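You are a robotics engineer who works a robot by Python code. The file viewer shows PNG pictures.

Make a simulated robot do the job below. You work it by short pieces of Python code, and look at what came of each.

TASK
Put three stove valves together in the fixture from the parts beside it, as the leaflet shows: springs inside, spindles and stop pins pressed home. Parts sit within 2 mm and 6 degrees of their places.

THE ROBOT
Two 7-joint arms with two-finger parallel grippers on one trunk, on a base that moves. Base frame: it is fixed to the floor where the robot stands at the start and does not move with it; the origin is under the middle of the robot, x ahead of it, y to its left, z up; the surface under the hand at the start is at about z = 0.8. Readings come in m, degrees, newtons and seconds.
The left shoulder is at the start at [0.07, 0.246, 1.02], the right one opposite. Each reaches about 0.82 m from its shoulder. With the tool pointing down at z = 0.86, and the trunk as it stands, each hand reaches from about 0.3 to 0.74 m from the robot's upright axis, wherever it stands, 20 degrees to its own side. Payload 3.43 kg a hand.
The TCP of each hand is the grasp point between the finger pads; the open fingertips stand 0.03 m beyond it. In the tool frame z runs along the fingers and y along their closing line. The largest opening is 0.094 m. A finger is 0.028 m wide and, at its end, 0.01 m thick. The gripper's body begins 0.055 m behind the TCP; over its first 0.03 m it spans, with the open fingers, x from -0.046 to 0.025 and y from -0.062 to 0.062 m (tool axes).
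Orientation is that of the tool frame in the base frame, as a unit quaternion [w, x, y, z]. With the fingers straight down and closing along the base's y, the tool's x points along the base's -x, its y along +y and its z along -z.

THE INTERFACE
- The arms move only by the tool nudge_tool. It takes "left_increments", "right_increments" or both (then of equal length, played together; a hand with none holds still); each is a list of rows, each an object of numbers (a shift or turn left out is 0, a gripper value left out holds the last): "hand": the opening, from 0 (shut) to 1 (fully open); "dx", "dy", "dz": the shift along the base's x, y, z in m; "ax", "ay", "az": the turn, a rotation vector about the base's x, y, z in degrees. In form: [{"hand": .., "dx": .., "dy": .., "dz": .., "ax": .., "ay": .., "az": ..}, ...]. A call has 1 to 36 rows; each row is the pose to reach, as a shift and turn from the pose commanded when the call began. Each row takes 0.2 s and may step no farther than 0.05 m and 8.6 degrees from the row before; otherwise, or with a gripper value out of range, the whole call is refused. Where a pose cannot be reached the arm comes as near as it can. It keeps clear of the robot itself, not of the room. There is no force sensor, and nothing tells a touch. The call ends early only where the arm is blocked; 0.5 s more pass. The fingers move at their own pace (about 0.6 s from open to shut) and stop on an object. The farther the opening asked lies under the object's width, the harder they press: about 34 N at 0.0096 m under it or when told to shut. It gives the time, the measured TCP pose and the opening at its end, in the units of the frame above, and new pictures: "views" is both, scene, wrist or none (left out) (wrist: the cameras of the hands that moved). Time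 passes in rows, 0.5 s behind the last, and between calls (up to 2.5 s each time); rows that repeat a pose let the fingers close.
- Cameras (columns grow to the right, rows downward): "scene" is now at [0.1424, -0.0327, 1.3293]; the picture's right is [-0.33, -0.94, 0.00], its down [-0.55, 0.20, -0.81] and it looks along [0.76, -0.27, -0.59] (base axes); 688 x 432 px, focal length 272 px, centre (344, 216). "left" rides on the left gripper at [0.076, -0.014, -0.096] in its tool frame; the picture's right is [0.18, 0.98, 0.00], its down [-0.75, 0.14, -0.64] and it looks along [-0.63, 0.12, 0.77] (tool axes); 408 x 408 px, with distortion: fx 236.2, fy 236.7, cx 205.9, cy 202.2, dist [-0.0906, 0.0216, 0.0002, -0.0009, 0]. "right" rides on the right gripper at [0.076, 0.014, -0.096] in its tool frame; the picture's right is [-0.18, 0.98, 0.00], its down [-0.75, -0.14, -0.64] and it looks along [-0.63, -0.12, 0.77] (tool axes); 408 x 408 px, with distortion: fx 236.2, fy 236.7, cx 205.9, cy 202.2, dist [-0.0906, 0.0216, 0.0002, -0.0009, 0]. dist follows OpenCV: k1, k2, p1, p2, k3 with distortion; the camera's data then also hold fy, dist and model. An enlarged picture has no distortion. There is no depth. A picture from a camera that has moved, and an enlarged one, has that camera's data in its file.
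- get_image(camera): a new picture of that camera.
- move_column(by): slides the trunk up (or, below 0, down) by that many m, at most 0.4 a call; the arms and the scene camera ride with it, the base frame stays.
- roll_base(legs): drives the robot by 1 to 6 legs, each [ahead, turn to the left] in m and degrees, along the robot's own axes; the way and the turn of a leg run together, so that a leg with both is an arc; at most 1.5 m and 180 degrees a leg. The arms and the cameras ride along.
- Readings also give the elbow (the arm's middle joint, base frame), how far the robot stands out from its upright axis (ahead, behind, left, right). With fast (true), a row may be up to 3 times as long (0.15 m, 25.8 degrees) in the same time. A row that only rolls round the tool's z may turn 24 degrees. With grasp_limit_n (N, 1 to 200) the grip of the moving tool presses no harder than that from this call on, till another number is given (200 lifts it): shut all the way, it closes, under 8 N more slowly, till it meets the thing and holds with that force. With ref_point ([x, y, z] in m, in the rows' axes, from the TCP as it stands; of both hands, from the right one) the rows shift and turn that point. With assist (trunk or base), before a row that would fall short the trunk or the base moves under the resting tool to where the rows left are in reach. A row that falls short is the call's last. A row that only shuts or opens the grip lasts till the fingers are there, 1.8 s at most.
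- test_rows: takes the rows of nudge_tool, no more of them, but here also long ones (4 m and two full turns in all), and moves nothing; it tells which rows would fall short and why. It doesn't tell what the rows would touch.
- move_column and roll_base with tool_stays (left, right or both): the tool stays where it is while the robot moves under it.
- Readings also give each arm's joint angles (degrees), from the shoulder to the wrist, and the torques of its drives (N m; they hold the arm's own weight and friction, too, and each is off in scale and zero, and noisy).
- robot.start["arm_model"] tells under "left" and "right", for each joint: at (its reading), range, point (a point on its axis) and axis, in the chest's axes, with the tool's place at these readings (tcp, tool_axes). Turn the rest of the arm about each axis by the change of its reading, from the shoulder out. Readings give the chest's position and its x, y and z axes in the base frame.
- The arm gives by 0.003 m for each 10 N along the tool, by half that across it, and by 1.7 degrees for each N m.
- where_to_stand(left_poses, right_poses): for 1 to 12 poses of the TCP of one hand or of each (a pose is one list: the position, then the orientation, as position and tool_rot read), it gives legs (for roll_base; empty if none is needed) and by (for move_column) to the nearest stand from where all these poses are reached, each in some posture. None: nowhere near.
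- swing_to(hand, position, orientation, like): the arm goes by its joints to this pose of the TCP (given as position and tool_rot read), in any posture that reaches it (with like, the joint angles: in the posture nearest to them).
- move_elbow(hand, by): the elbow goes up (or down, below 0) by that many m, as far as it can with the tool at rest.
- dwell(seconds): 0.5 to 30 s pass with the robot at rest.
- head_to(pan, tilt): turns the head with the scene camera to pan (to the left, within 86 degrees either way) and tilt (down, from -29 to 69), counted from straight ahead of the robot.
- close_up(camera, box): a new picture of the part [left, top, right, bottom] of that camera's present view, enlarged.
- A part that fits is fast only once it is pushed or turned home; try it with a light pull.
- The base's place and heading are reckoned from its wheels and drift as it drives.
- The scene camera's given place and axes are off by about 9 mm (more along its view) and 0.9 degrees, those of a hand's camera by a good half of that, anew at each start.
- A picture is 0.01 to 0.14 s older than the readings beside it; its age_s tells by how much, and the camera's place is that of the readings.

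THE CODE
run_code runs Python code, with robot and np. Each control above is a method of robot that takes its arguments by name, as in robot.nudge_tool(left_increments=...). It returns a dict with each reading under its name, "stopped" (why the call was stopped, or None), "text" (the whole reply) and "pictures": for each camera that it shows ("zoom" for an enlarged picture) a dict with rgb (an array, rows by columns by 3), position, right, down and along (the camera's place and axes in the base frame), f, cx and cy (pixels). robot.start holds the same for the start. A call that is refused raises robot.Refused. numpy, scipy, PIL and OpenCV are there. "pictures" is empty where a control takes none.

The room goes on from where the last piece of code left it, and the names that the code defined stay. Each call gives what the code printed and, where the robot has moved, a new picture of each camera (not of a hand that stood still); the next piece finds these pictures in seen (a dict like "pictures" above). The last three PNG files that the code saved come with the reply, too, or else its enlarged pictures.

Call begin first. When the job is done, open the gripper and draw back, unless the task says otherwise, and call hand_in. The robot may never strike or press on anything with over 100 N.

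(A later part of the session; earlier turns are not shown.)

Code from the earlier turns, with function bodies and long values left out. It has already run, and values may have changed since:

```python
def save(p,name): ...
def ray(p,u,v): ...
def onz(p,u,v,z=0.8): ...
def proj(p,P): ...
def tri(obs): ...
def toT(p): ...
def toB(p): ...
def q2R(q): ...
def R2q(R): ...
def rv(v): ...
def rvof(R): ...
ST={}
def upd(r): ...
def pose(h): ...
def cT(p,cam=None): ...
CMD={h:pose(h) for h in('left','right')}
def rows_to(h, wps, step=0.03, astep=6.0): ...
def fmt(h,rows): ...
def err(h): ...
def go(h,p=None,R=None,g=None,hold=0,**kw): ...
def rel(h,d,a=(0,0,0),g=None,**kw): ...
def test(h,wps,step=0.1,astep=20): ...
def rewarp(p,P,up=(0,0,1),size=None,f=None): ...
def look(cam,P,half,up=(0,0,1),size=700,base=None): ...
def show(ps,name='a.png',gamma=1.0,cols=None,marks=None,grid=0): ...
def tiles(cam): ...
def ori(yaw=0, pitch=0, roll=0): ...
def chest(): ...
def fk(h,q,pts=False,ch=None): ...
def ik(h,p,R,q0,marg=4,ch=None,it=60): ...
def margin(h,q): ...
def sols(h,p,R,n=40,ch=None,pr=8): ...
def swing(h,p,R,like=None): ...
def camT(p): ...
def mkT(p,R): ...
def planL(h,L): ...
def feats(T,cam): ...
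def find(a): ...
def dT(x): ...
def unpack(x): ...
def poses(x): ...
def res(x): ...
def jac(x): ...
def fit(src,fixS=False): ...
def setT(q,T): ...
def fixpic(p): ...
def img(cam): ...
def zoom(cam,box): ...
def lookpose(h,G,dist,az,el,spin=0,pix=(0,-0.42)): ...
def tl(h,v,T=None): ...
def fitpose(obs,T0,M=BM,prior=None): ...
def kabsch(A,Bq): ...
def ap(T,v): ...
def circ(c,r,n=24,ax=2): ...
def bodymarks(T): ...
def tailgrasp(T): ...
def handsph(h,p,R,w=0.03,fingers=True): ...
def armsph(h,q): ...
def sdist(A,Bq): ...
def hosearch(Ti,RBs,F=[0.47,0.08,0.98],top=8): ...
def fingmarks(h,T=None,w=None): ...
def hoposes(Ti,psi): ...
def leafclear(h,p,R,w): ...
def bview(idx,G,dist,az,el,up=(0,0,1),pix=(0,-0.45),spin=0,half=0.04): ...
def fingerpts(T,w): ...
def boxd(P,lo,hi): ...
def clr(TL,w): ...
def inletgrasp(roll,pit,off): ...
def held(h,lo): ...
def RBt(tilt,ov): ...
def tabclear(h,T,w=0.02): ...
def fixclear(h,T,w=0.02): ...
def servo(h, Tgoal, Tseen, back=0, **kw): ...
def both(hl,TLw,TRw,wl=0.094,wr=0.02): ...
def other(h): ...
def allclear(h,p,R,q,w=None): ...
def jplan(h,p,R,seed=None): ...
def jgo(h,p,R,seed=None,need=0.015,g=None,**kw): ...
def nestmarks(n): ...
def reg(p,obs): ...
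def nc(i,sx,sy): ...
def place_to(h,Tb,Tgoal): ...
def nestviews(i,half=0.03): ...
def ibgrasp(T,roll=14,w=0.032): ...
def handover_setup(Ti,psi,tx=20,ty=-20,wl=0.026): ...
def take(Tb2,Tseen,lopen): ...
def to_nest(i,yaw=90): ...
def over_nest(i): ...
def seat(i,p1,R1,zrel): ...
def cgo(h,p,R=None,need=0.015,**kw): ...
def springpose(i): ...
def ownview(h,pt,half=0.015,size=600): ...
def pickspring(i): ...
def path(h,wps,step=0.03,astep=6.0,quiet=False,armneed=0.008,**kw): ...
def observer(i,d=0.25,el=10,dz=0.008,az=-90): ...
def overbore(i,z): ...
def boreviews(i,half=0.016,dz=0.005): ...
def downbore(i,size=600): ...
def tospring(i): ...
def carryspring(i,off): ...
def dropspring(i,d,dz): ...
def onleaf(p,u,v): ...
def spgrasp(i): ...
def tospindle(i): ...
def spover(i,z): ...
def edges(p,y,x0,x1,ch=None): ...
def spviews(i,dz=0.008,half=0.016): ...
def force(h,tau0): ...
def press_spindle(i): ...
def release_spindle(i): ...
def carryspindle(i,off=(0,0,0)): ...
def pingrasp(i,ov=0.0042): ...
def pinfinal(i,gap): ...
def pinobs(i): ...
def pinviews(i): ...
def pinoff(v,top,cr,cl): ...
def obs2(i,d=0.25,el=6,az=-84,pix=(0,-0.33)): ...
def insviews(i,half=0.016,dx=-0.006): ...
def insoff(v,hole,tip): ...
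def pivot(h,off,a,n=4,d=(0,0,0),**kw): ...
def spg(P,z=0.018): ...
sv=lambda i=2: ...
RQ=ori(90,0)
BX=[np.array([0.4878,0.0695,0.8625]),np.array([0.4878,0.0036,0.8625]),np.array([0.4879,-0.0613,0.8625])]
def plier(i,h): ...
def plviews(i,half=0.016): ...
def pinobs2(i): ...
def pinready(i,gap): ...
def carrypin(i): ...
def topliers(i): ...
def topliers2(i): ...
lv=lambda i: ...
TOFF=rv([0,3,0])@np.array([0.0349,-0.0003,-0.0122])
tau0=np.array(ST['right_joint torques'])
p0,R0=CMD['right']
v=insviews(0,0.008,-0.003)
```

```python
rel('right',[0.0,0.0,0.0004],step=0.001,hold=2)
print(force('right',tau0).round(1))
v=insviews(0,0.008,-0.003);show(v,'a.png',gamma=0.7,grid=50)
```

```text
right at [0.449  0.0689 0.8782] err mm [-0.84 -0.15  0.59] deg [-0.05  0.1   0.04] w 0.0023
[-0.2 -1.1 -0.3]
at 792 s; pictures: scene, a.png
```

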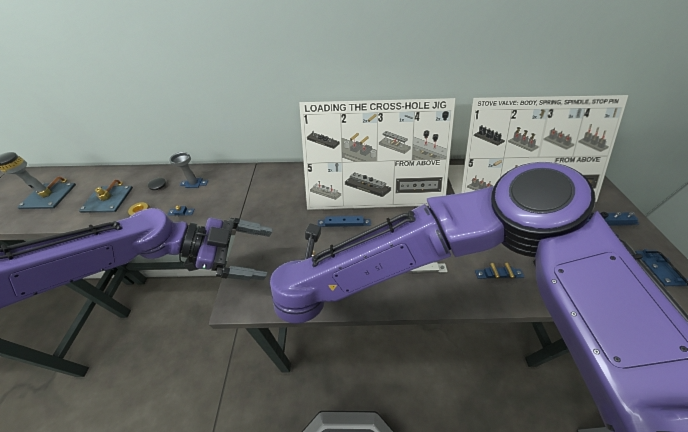

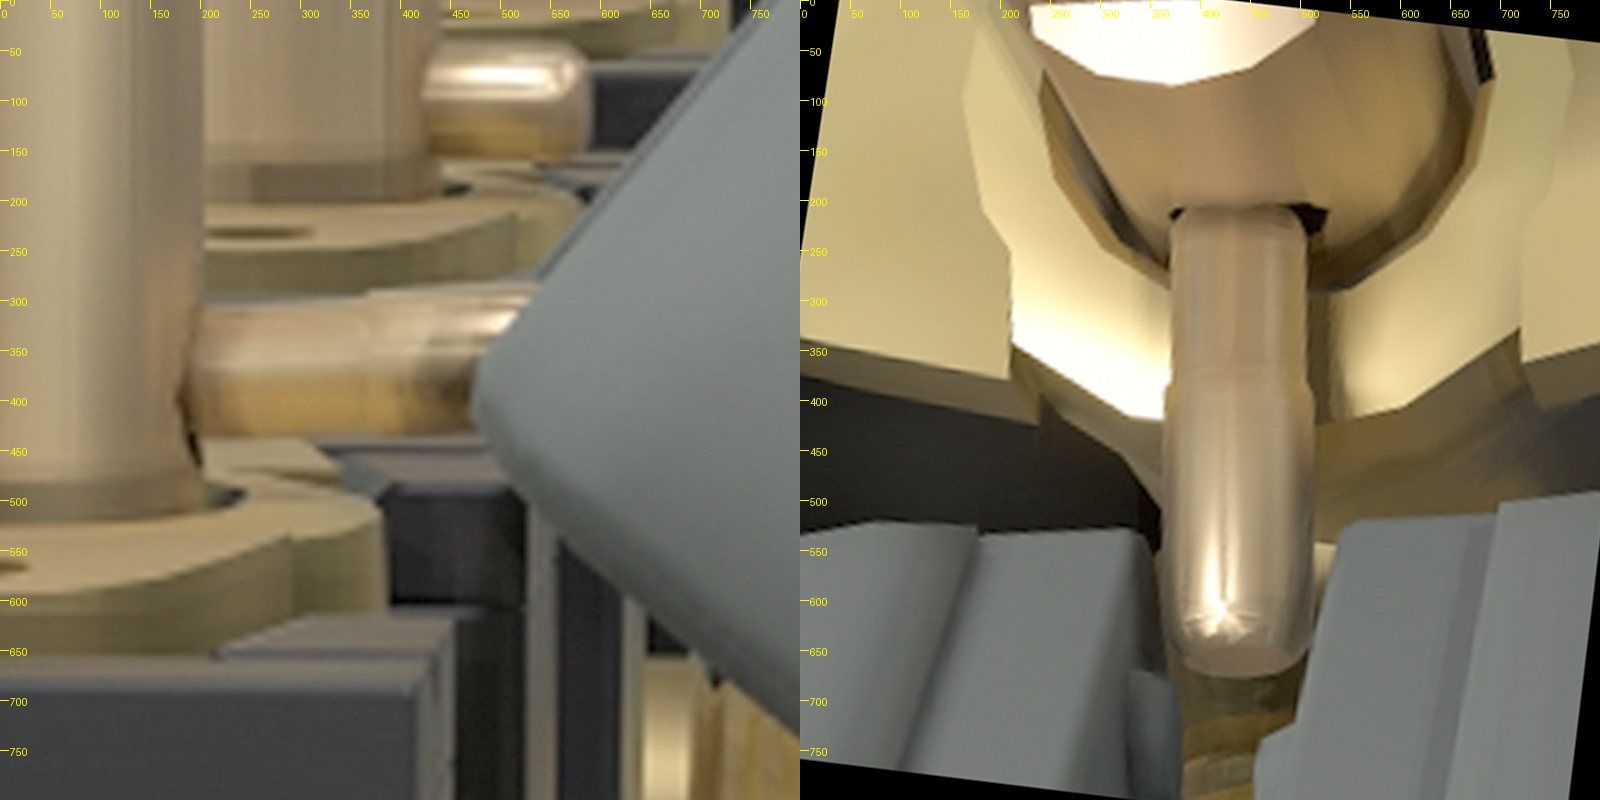

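```python
p0,R0=CMD['right']
path('right',[(p0+[0.0002,-0.0001,-0.00022],R0,None,1),(p0+[0.0014,-0.0001,-0.00022],R0,None,2)],step=0.0005)
print(force('right',tau0).round(1))
v=insviews(0,0.008,-0.003);show(v,'a.png',gamma=0.7,grid=50)
```

```text
right at [0.4504 0.0696 0.8769] err mm [-0.83  0.62 -0.49] deg [-0.05  0.1   0.04] w 0.0023
[ 0.8  0.1 -1.7]
at 793 s; pictures: scene, a.png
```

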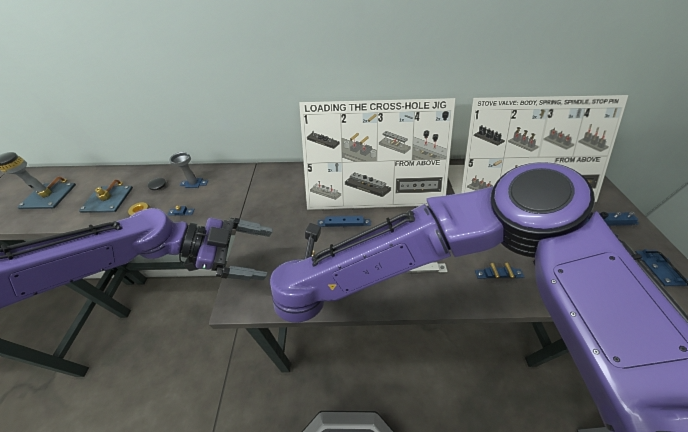

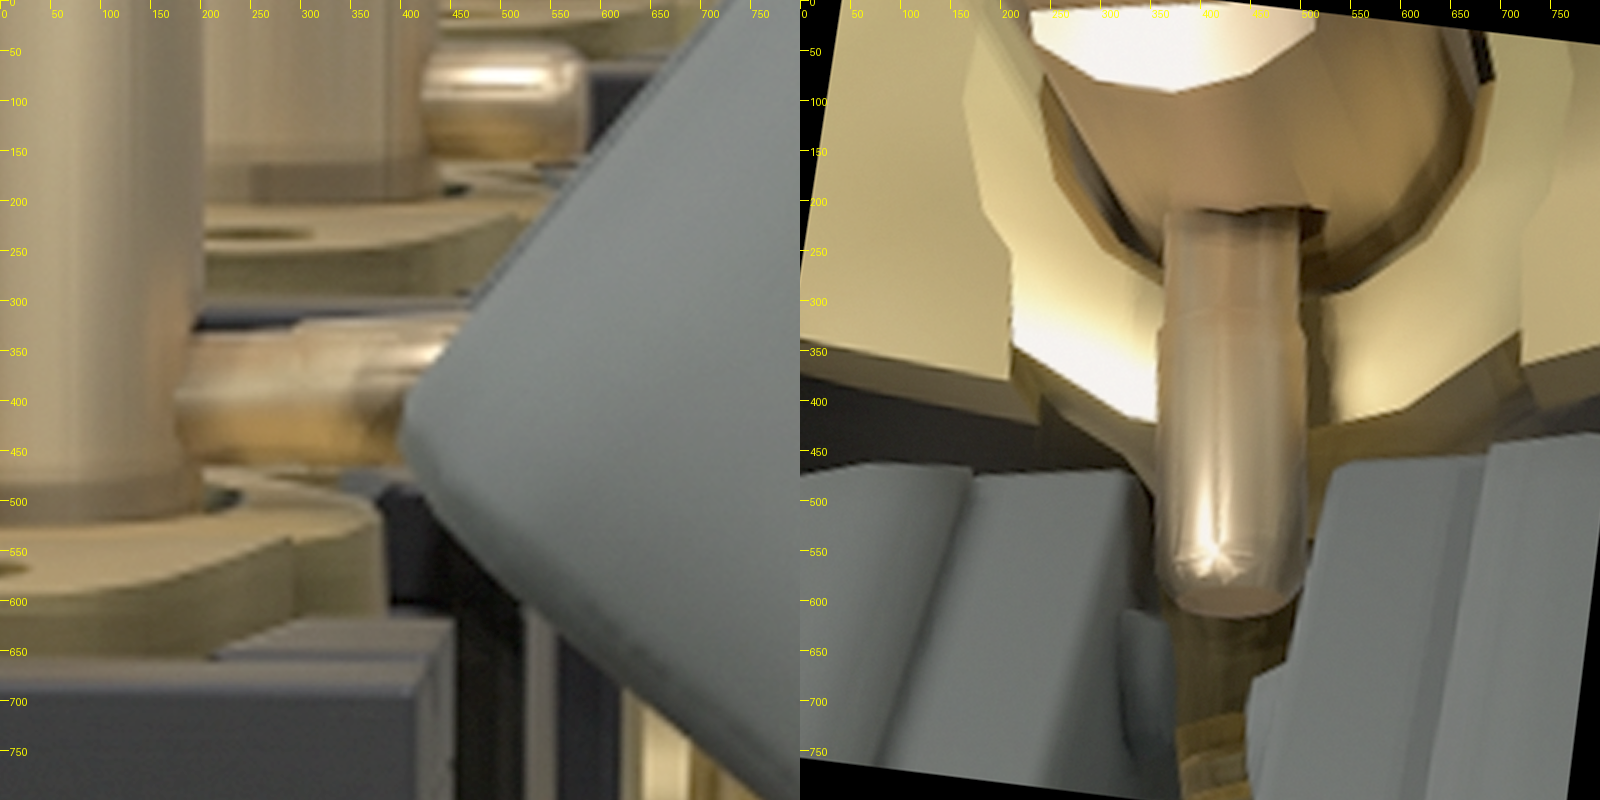

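```python
rel('right',[0.0003,-0.00025,0.0],step=0.0005,hold=1)
pivot('right',TOFF-[0.003,0,0],[0,2,0],n=5,d=[0.0018,0.0,0.0001])
print(force('right',tau0).round(1))
v=insviews(0,0.008,-0.003);show(v,'a.png',gamma=0.7,grid=50)
```

```text
right at [0.4505 0.0695 0.877 ] err mm [-1.07  0.79 -0.39] deg [-0.05  0.1   0.04] w 0.0023
right at [0.4529 0.0688 0.8791] err mm [-0.88  0.02  0.53] deg [-0.16 -0.01 -0.13] w 0.0023
[-2.  -0.9 -0.6]
at 795 s; pictures: scene, a.png
```

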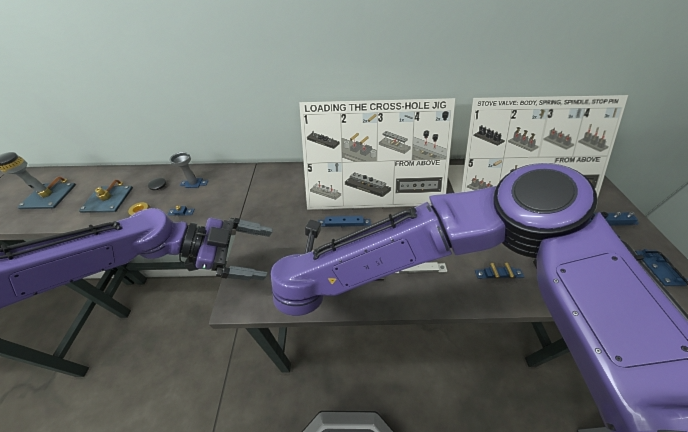

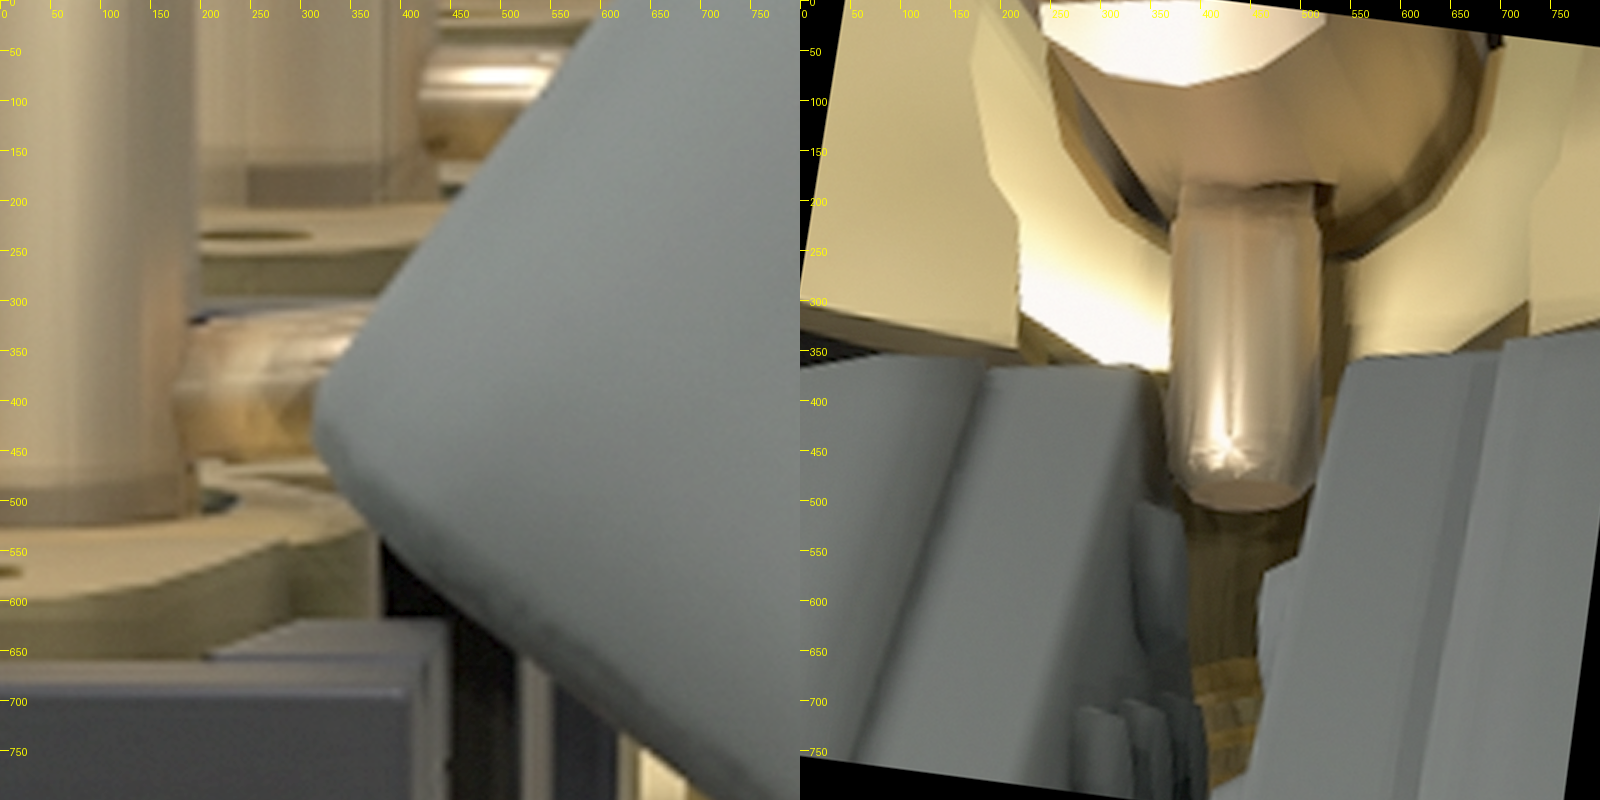

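```python
rel('right',[0.0004,-0.00015,0.0003],step=0.0005,hold=2)
v0=insviews(0,0.008,-0.003)
rel('right',[-0.0003,0,0.0001],step=0.0005,hold=1)
go('right',g=0.05,hold=4)
rel('right',[-0.004,0,0.0],step=0.001,hold=1)
v=insviews(0,0.008,-0.003);show(v0+v,'a.png',gamma=0.7,grid=50,cols=2)
```

```text
right at [0.4544 0.0671 0.8795] err mm [ 0.14 -1.5   0.63] deg [-0.12  0.   -0.23] w 0.0023
right at [0.4543 0.0672 0.8794] err mm [ 0.38 -1.43  0.43] deg [-0.12 -0.11 -0.12] w 0.0023
right at [0.4535 0.0689 0.8786] err mm [-0.41  0.27 -0.37] deg [-0.16 -0.12 -0.01] w 0.0052
right at [0.4506 0.0684 0.8784] err mm [ 0.71 -0.21 -0.57] deg [-0.12 -0.11 -0.12] w 0.0052
at 799 s; pictures: scene, a.png
```

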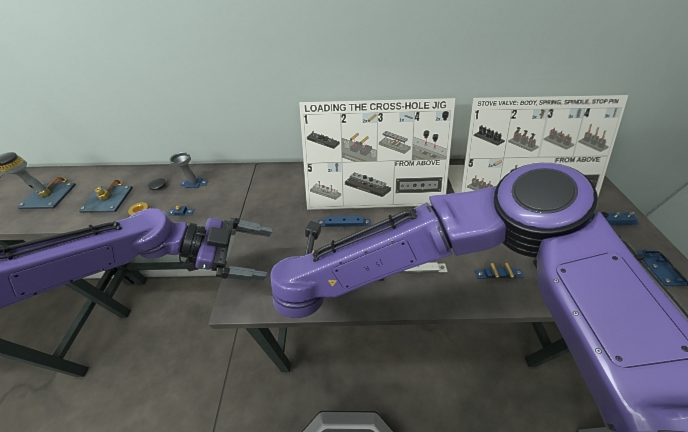

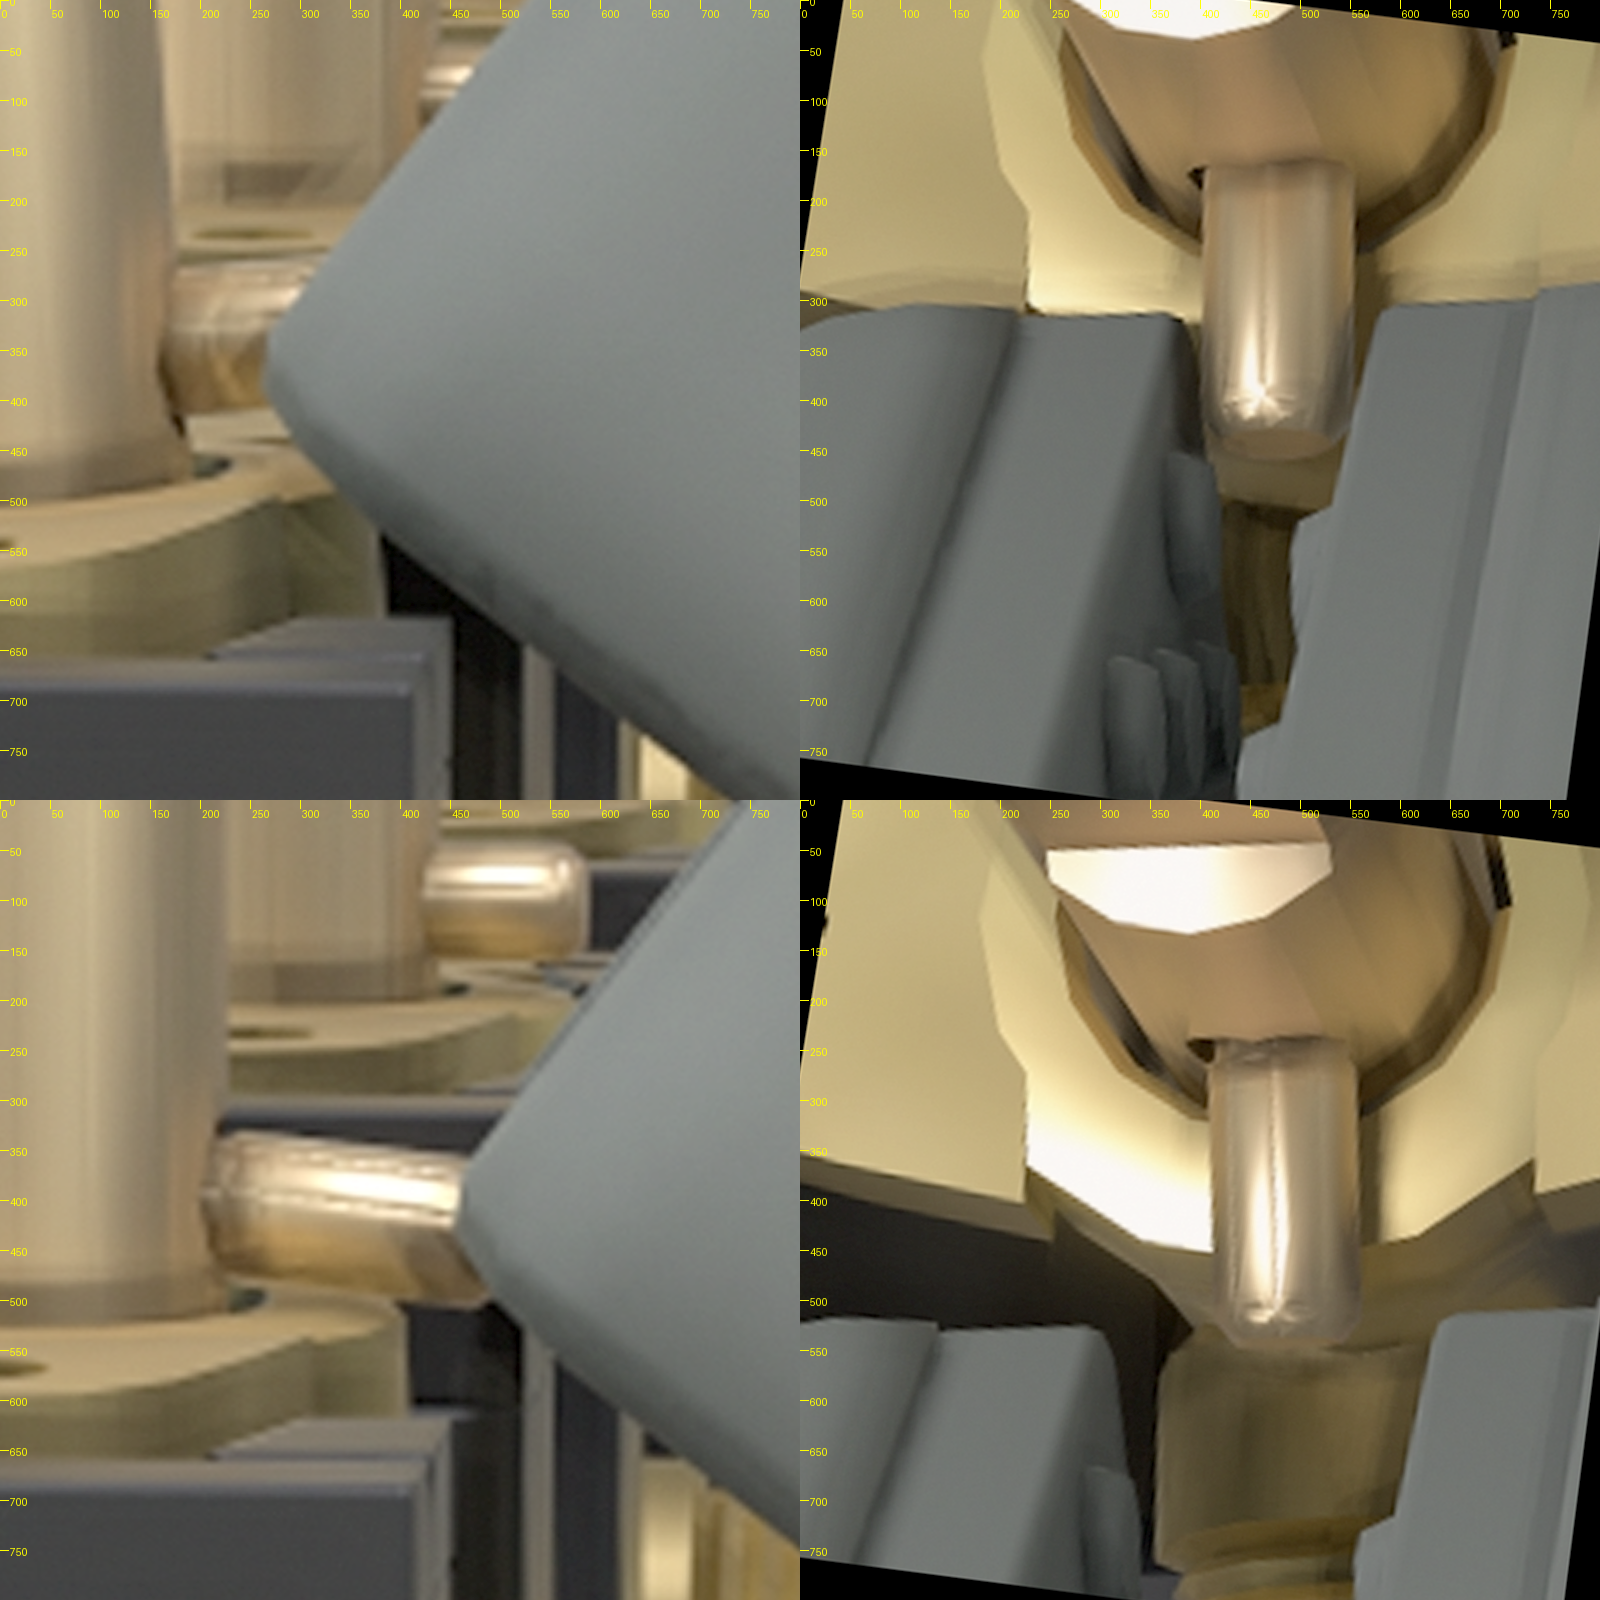

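```python
BX[0]=np.array([0.4882,0.0685,0.8623])
rel('right',[-0.006,0,0.001],step=0.002)
rel('right',[0,0,0.04],step=0.012)
rel('right',[0.01,0,0.03],step=0.012)
q0=np.array(ST['right_joint angles']);print(q0)
for sd in (q0,[120,-10,50,80,-20,-60,-20],[110,-5,55,85,100,70,-150],[110,-5,55,85,140,70,160]):
    for P_ in (plier(0,0.07),plier(0,0.001)):
        q,ok=ik('right',P_,RQ,sd,marg=5);print(ok,q.round(0),allclear('right',P_,RQ,q).round(3))
```

```text
right at [0.4427 0.0681 0.8801] err mm [-1.18 -0.5   0.13] deg [-0.12 -0.11 -0.12] w 0.0052
right at [0.4442 0.0691 0.9205] err mm [0.32 0.52 0.53] deg [-0.16 -0.12 -0.01] w 0.0052
right at [0.453  0.0685 0.9506] err mm [-0.93 -0.04  0.63] deg [-0.12 -0.11 -0.12] w 0.0052
[105.5   4.   72.2 106.7  34.2  93.7  79.5]
True [ 89.   2.  94.  75.  50. 114. 124.] [0.08  0.13  0.041 0.232 0.157]
True [ 81.   2.  91.  74.  47. 108. 126.] [ 0.049  0.061 -0.008  0.198  0.129]
True [126. -12.  47.  75. -15. -73. -13.] [0.08  0.13  0.041 0.232 0.157]
True [119. -15.  43.  74. -20. -65. -15.] [ 0.049  0.061 -0.008  0.198  0.129]
False [ 144.   13.   45.  103.   80.   46. -167.] [0.08  0.13  0.041 0.232 0.157]
False [ 134.    3.   43.   98.   79.   41. -167.] [ 0.049  0.061 -0.008  0.198  0.129]
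True [123.  -9.  52.  75. 117.  76. 128.] [0.08  0.13  0.041 0.232 0.157]
True [116. -12.  47.  74. 116.  68. 132.] [ 0.049  0.061 -0.008  0.198  0.129]
at 802 s; pictures: scene, right
```

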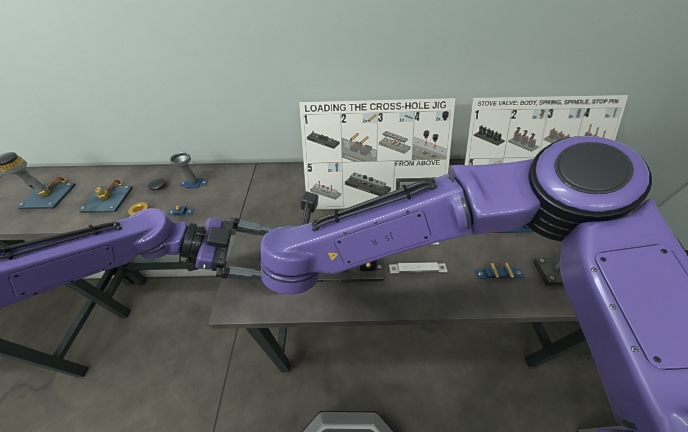

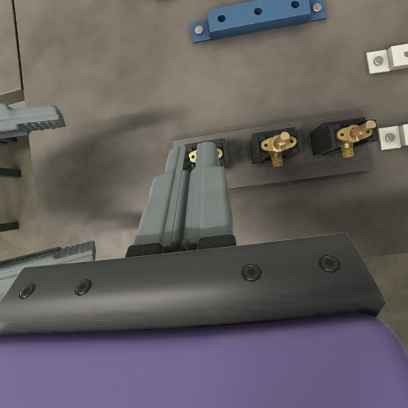

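```python
P2=plier(0,0.068)+[-0.001,0,0]
w,c=jplan('right',P2,RQ)
r=test('right',w+[(plier(0,0.001),RQ,None)])
if 'every row is in reach' in r['text'] and c>0.012:
    jgo('right',P2,RQ,g=0.23,need=0.012)
    go('right',plier(0,0.030)+[-0.001,0,0],RQ,step=0.01,hold=1)
    print(ST['right_joint angles'],ST['right_elbow'])
    show(plviews(0,0.03),'a.png',gamma=0.7,grid=50)
```

```text
plan [ 89.   2.  94.  75.  50. 114. 124.] clear arm,table,fix,leaf,rack [0.07  0.123 0.035 0.231 0.156]
every row is in reach
plan [ 89.   2.  94.  75.  50. 114. 124.] clear arm,table,fix,leaf,rack [0.07  0.123 0.035 0.231 0.156]
right at [0.4867 0.0682 0.96  ] err mm [ 1.34 -0.26 -0.3 ] deg [-0.05 -0.1  -0.16] w 0.0223
right at [0.4855 0.0675 0.9224] err mm [ 0.15 -1.02  0.1 ] deg [-0.2  -0.16  0.05] w 0.0223
[84.5, 2.3, 92.0, 75.6, 48.5, 110.1, 126.0] [0.317, -0.2769, 1.1123]
at 808 s; pictures: scene, right, a.png
```

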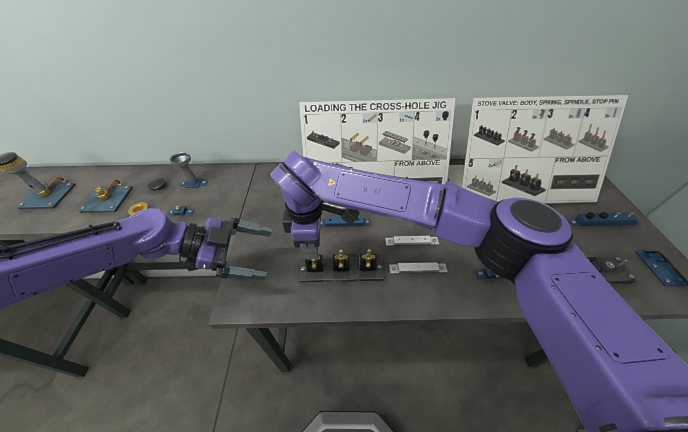

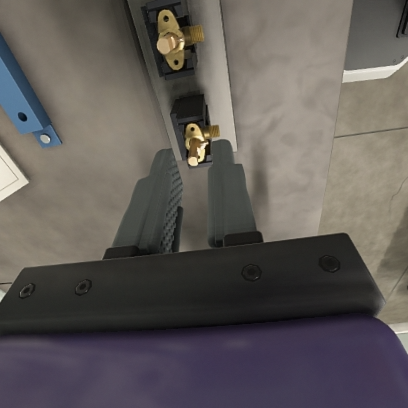

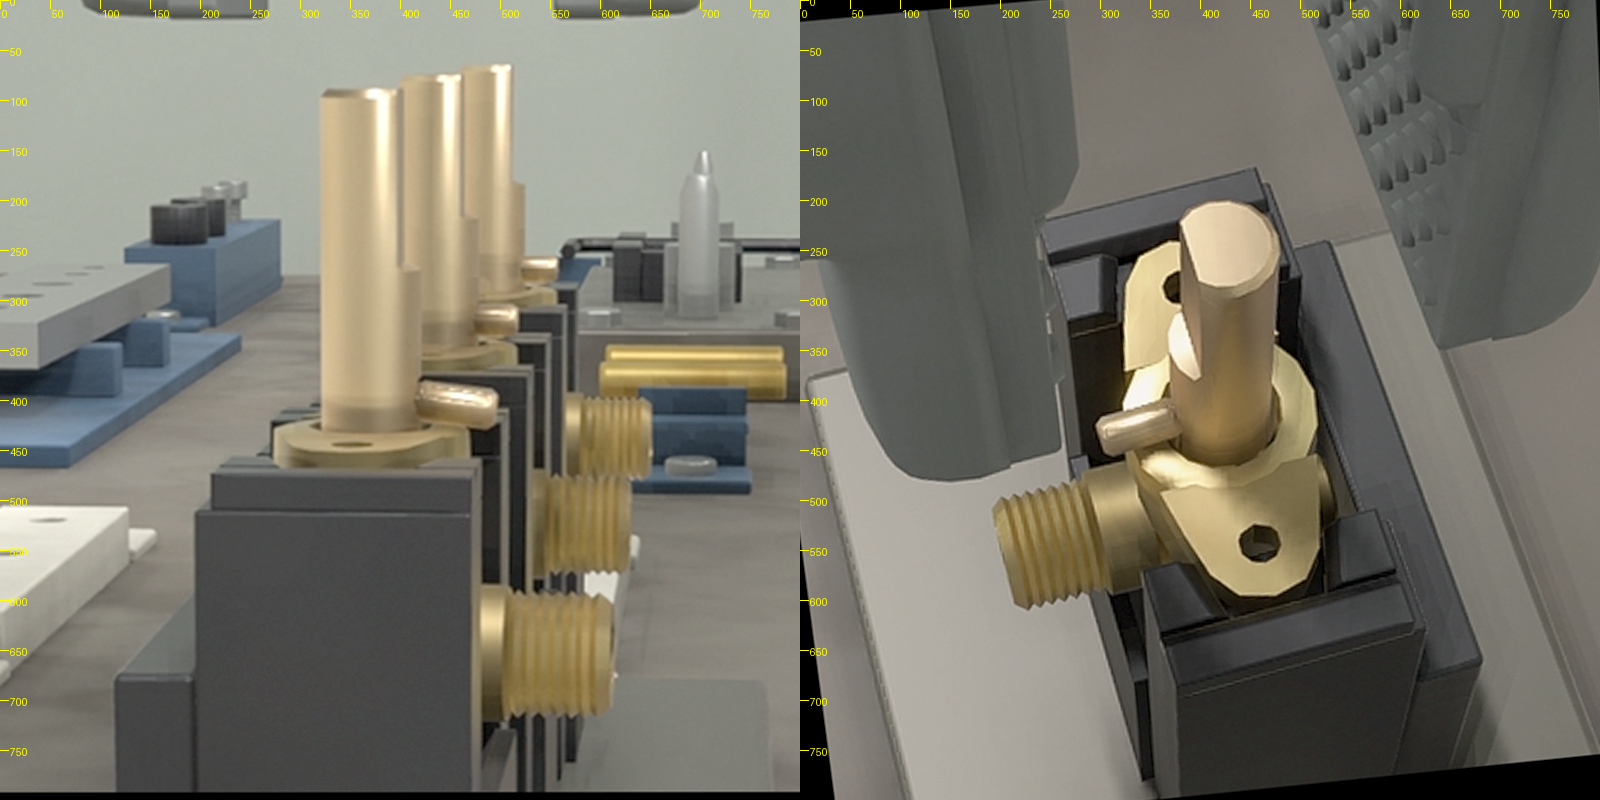

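```python
go('right',plier(0,0.005)+[0.0005,0,0],RQ,step=0.005,hold=2)
v=plviews(0,0.014);show(v,'a.png',gamma=0.7,grid=50)
```

```text
right at [0.4859 0.0689 0.8981] err mm [-0.96  0.37  0.8 ] deg [-0.2  -0.16  0.05] w 0.0223
at 810 s; pictures: scene, right, a.png
```

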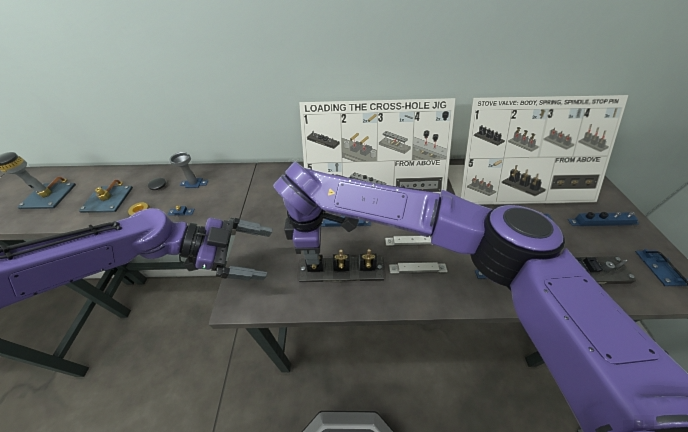

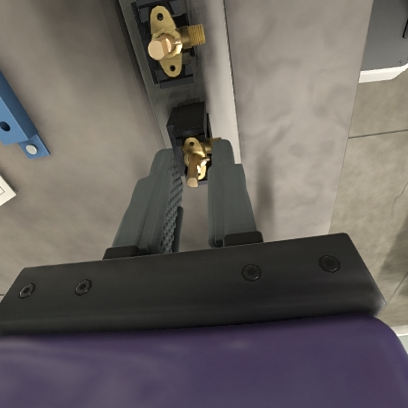

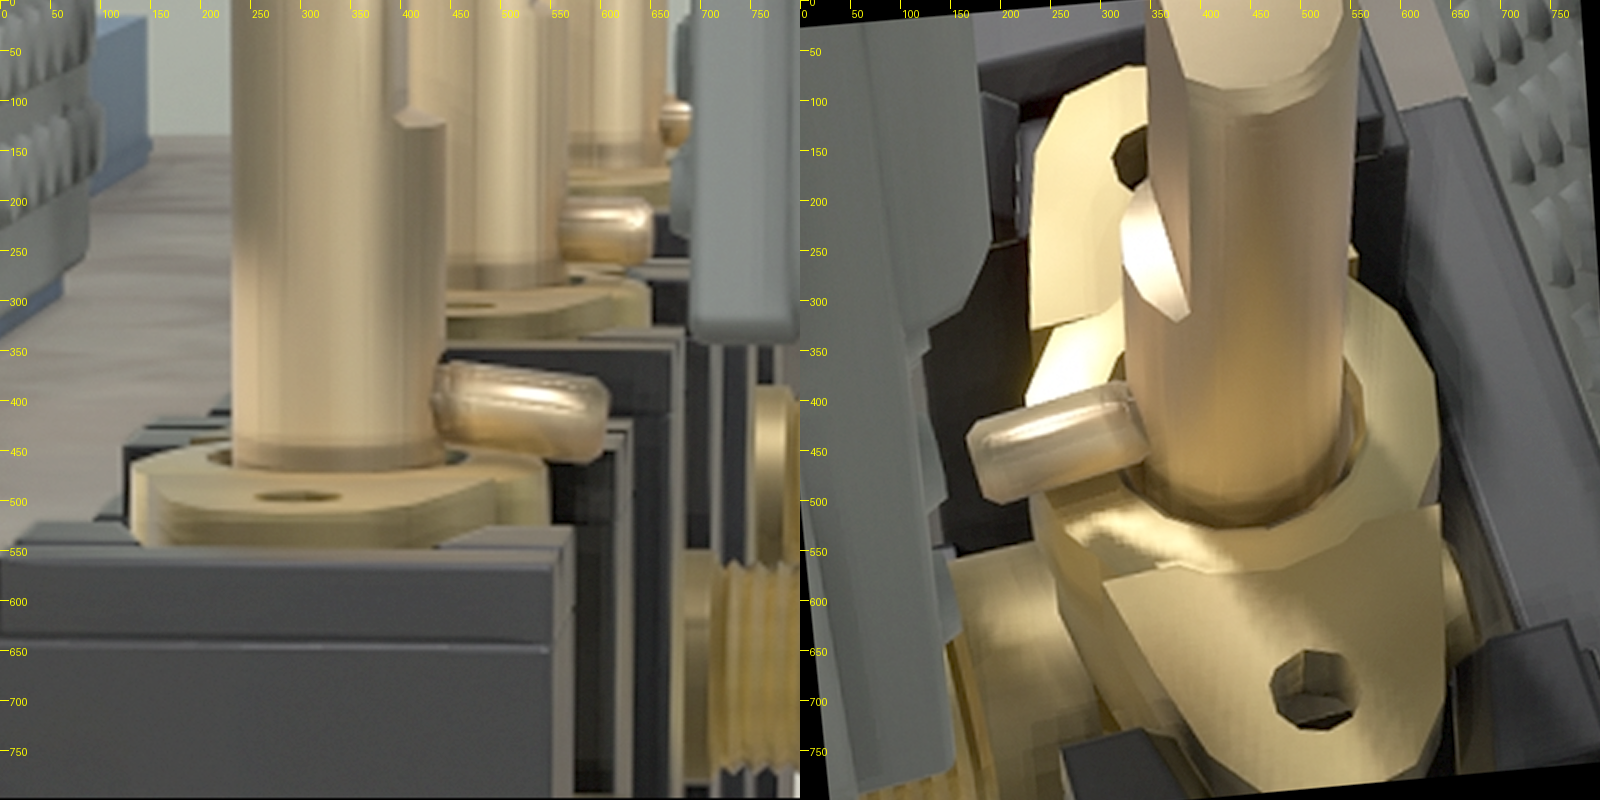

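```python
rel('right',[0.0012,0,-0.0046],step=0.001,hold=2)
v=plviews(0,0.012);show(v,'a.png',gamma=0.7,grid=50)
```

```text
right at [0.4865 0.069  0.8932] err mm [-1.65  0.54  0.5 ] deg [-0.2  -0.16  0.05] w 0.0223
at 811 s; pictures: scene, right, a.png
```

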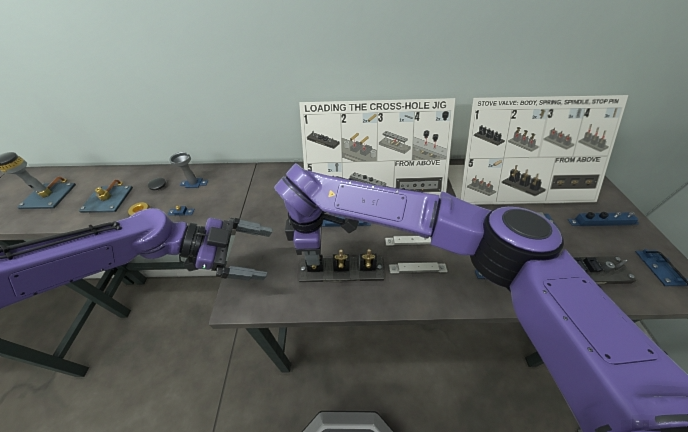

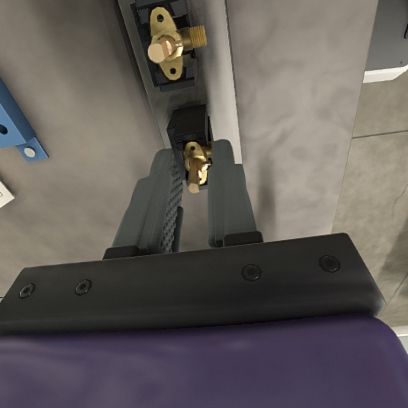

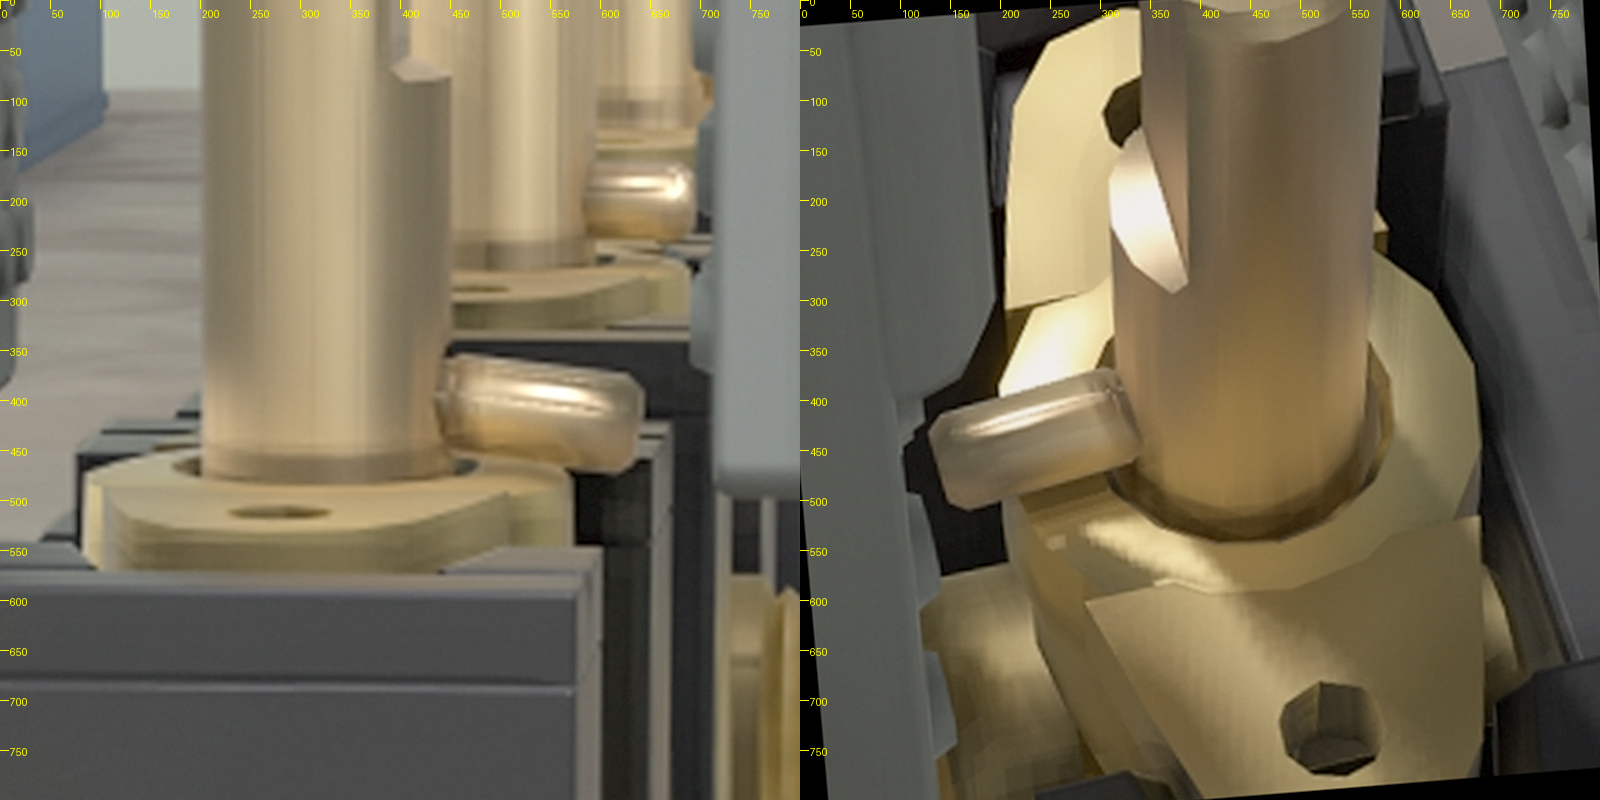

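```python
p0,R0=CMD['right']
path('right',[(p0+[0.0021,0,-0.0002],R0,None,1),(p0+[0.0036,0,0.0005],R0,None,2)],step=0.0004)
v=plviews(0,0.012);show(v,'a.png',gamma=0.7,grid=50)
```

```text
right at [0.4917 0.0669 0.8931] err mm [-0.03 -1.58 -0.1 ] deg [-0.2  -0.16  0.05] w 0.0221
at 814 s; pictures: scene, right, a.png
```

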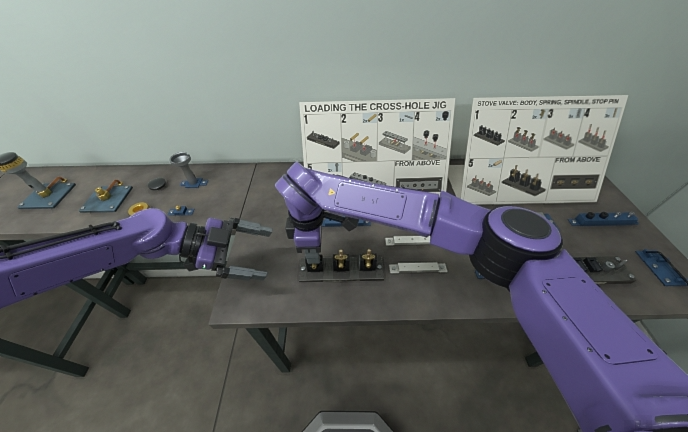

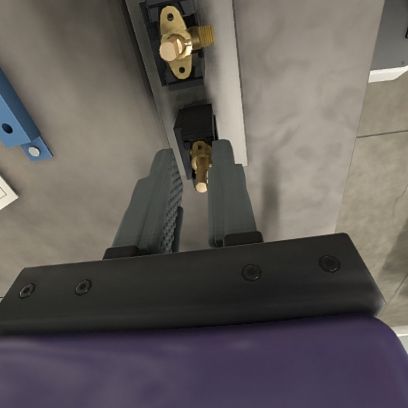

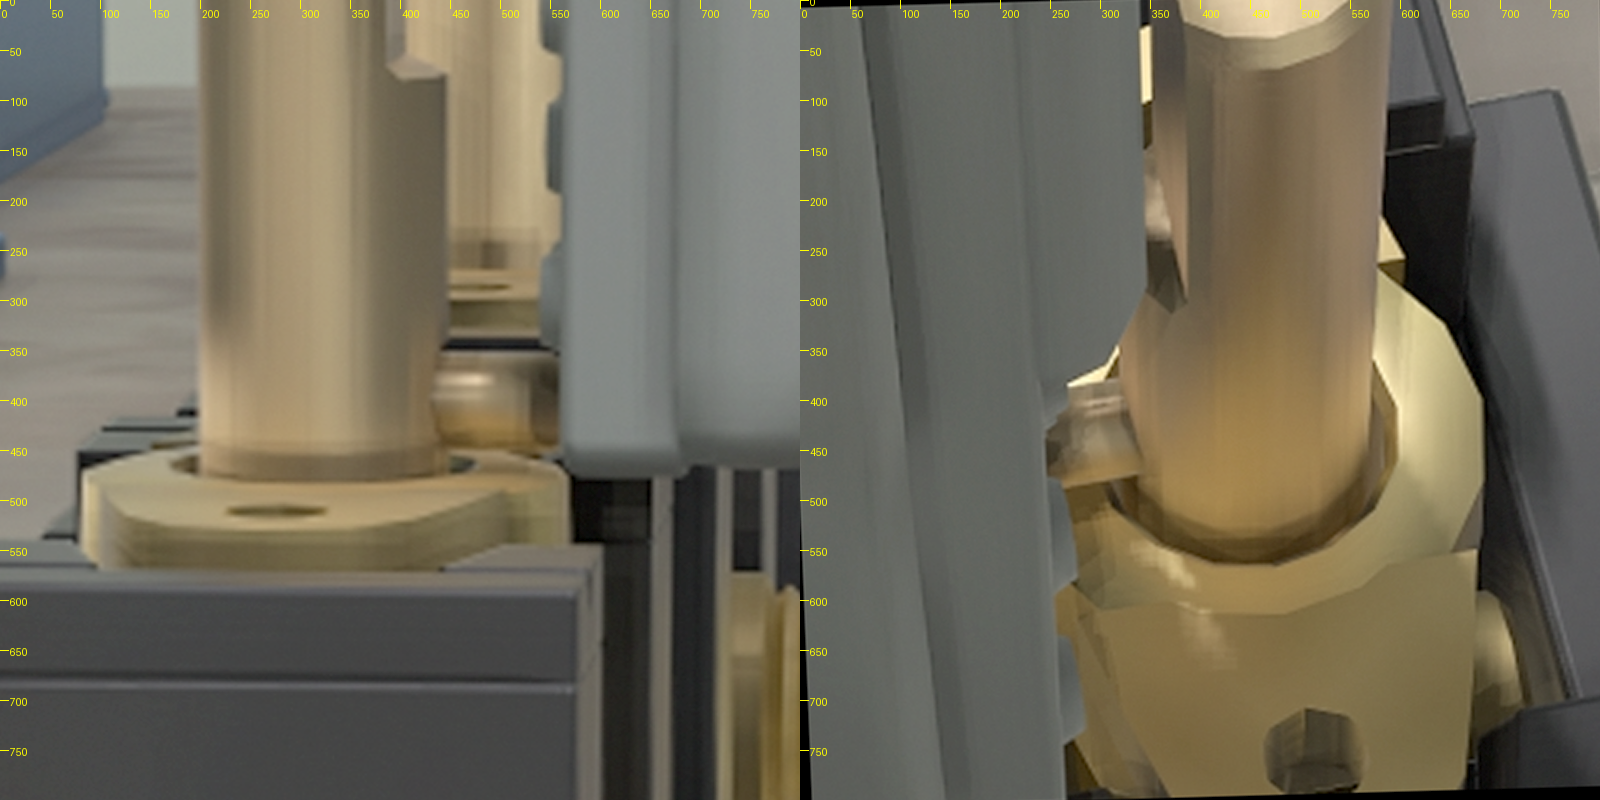

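```python
p0,R0=CMD['right']
path('right',[(p0+[-0.002,0,0],R0,None),(p0+[-0.0052,0,-0.0001],R0,None,2)],step=0.001)
go('right',g=0.15,hold=4,grasp_limit_n=6)
v=plviews(0,0.012);show(v,'a.png',gamma=0.7,grid=50)
```

```text
right at [0.4861 0.0676 0.8937] err mm [-0.38 -0.92  0.6 ] deg [-0.2  -0.16  0.05] w 0.0217
right at [0.4866 0.0678 0.8934] err mm [ 0.07 -0.67  0.3 ] deg [-0.2  -0.16  0.05] w 0.0161
at 818 s; pictures: scene, right, a.png
```

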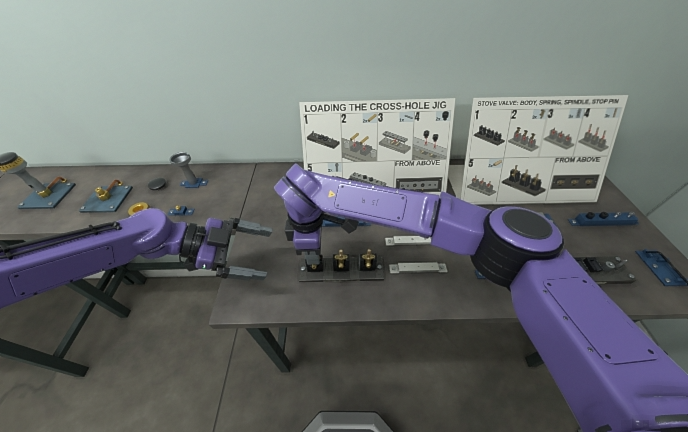

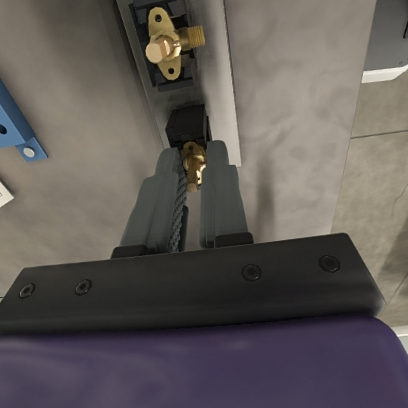

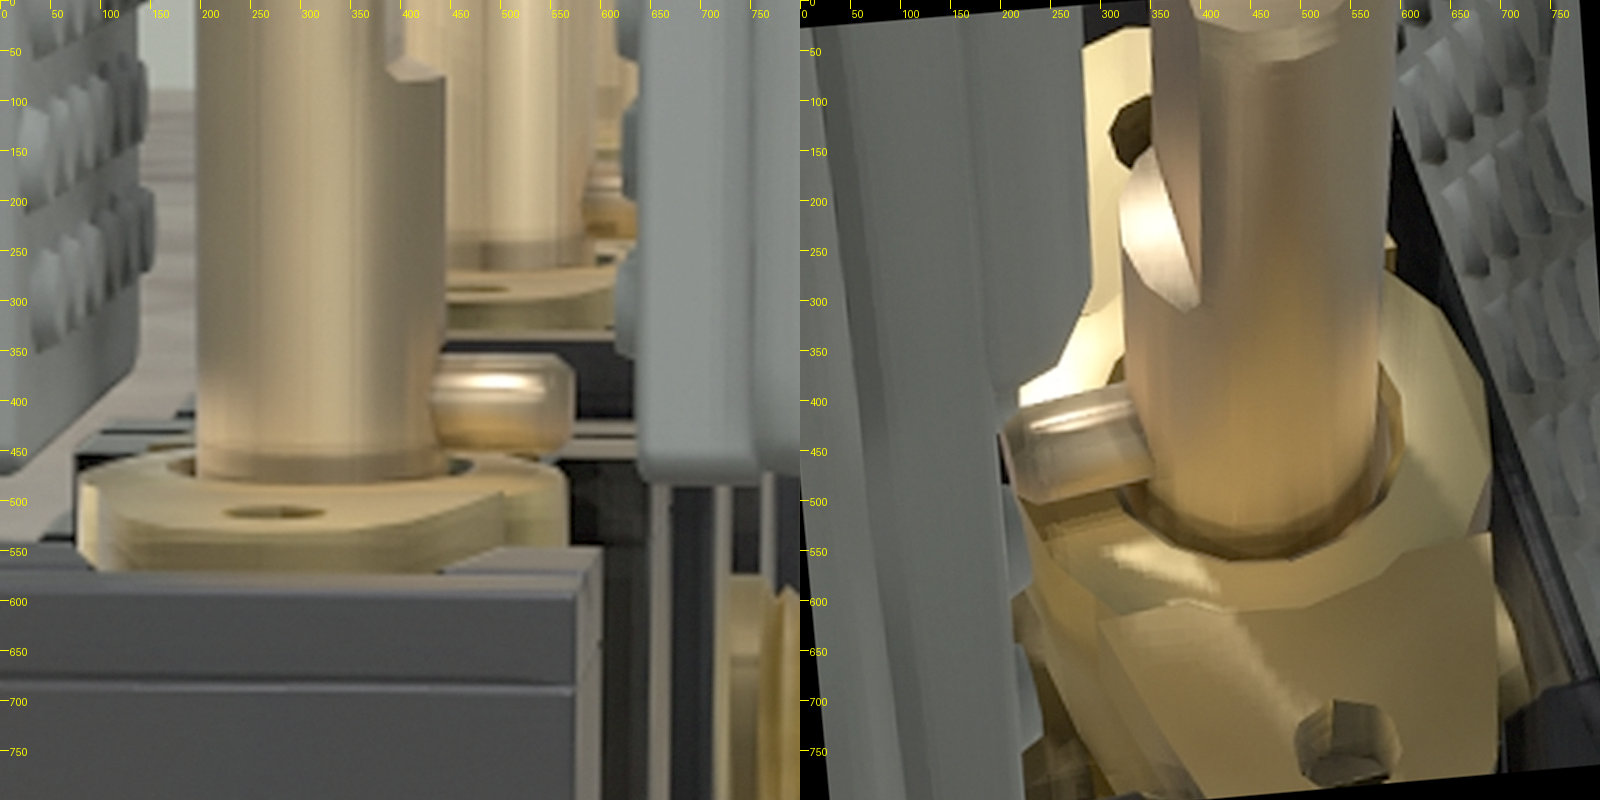

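```python
rel('right',[-0.00025,0,0],step=0.001,hold=1)
vv=[lv(0)]
go('right',g=0.08,hold=8,grasp_limit_n=6)
go('right',g=0.07,hold=4,grasp_limit_n=12);vv.append(lv(0))
go('right',g=0.2,hold=5);vv.append(lv(0))
show(vv,'a.png',gamma=0.7,grid=50)
```

```text
right at [0.486  0.0689 0.8944] err mm [-0.23  0.44  1.3 ] deg [-0.2  -0.16  0.05] w 0.016
right at [0.4864 0.0693 0.8944] err mm [0.15 0.76 1.3 ] deg [-0.2  -0.16  0.05] w 0.0105
right at [0.4865 0.0671 0.8937] err mm [ 0.26 -1.38  0.6 ] deg [-0.2  -0.16  0.05] w 0.0099
right at [0.4866 0.0673 0.8935] err mm [ 0.35 -1.17  0.4 ] deg [-0.3  -0.11  0.05] w 0.0193
at 824 s; pictures: scene, right, a.png
```

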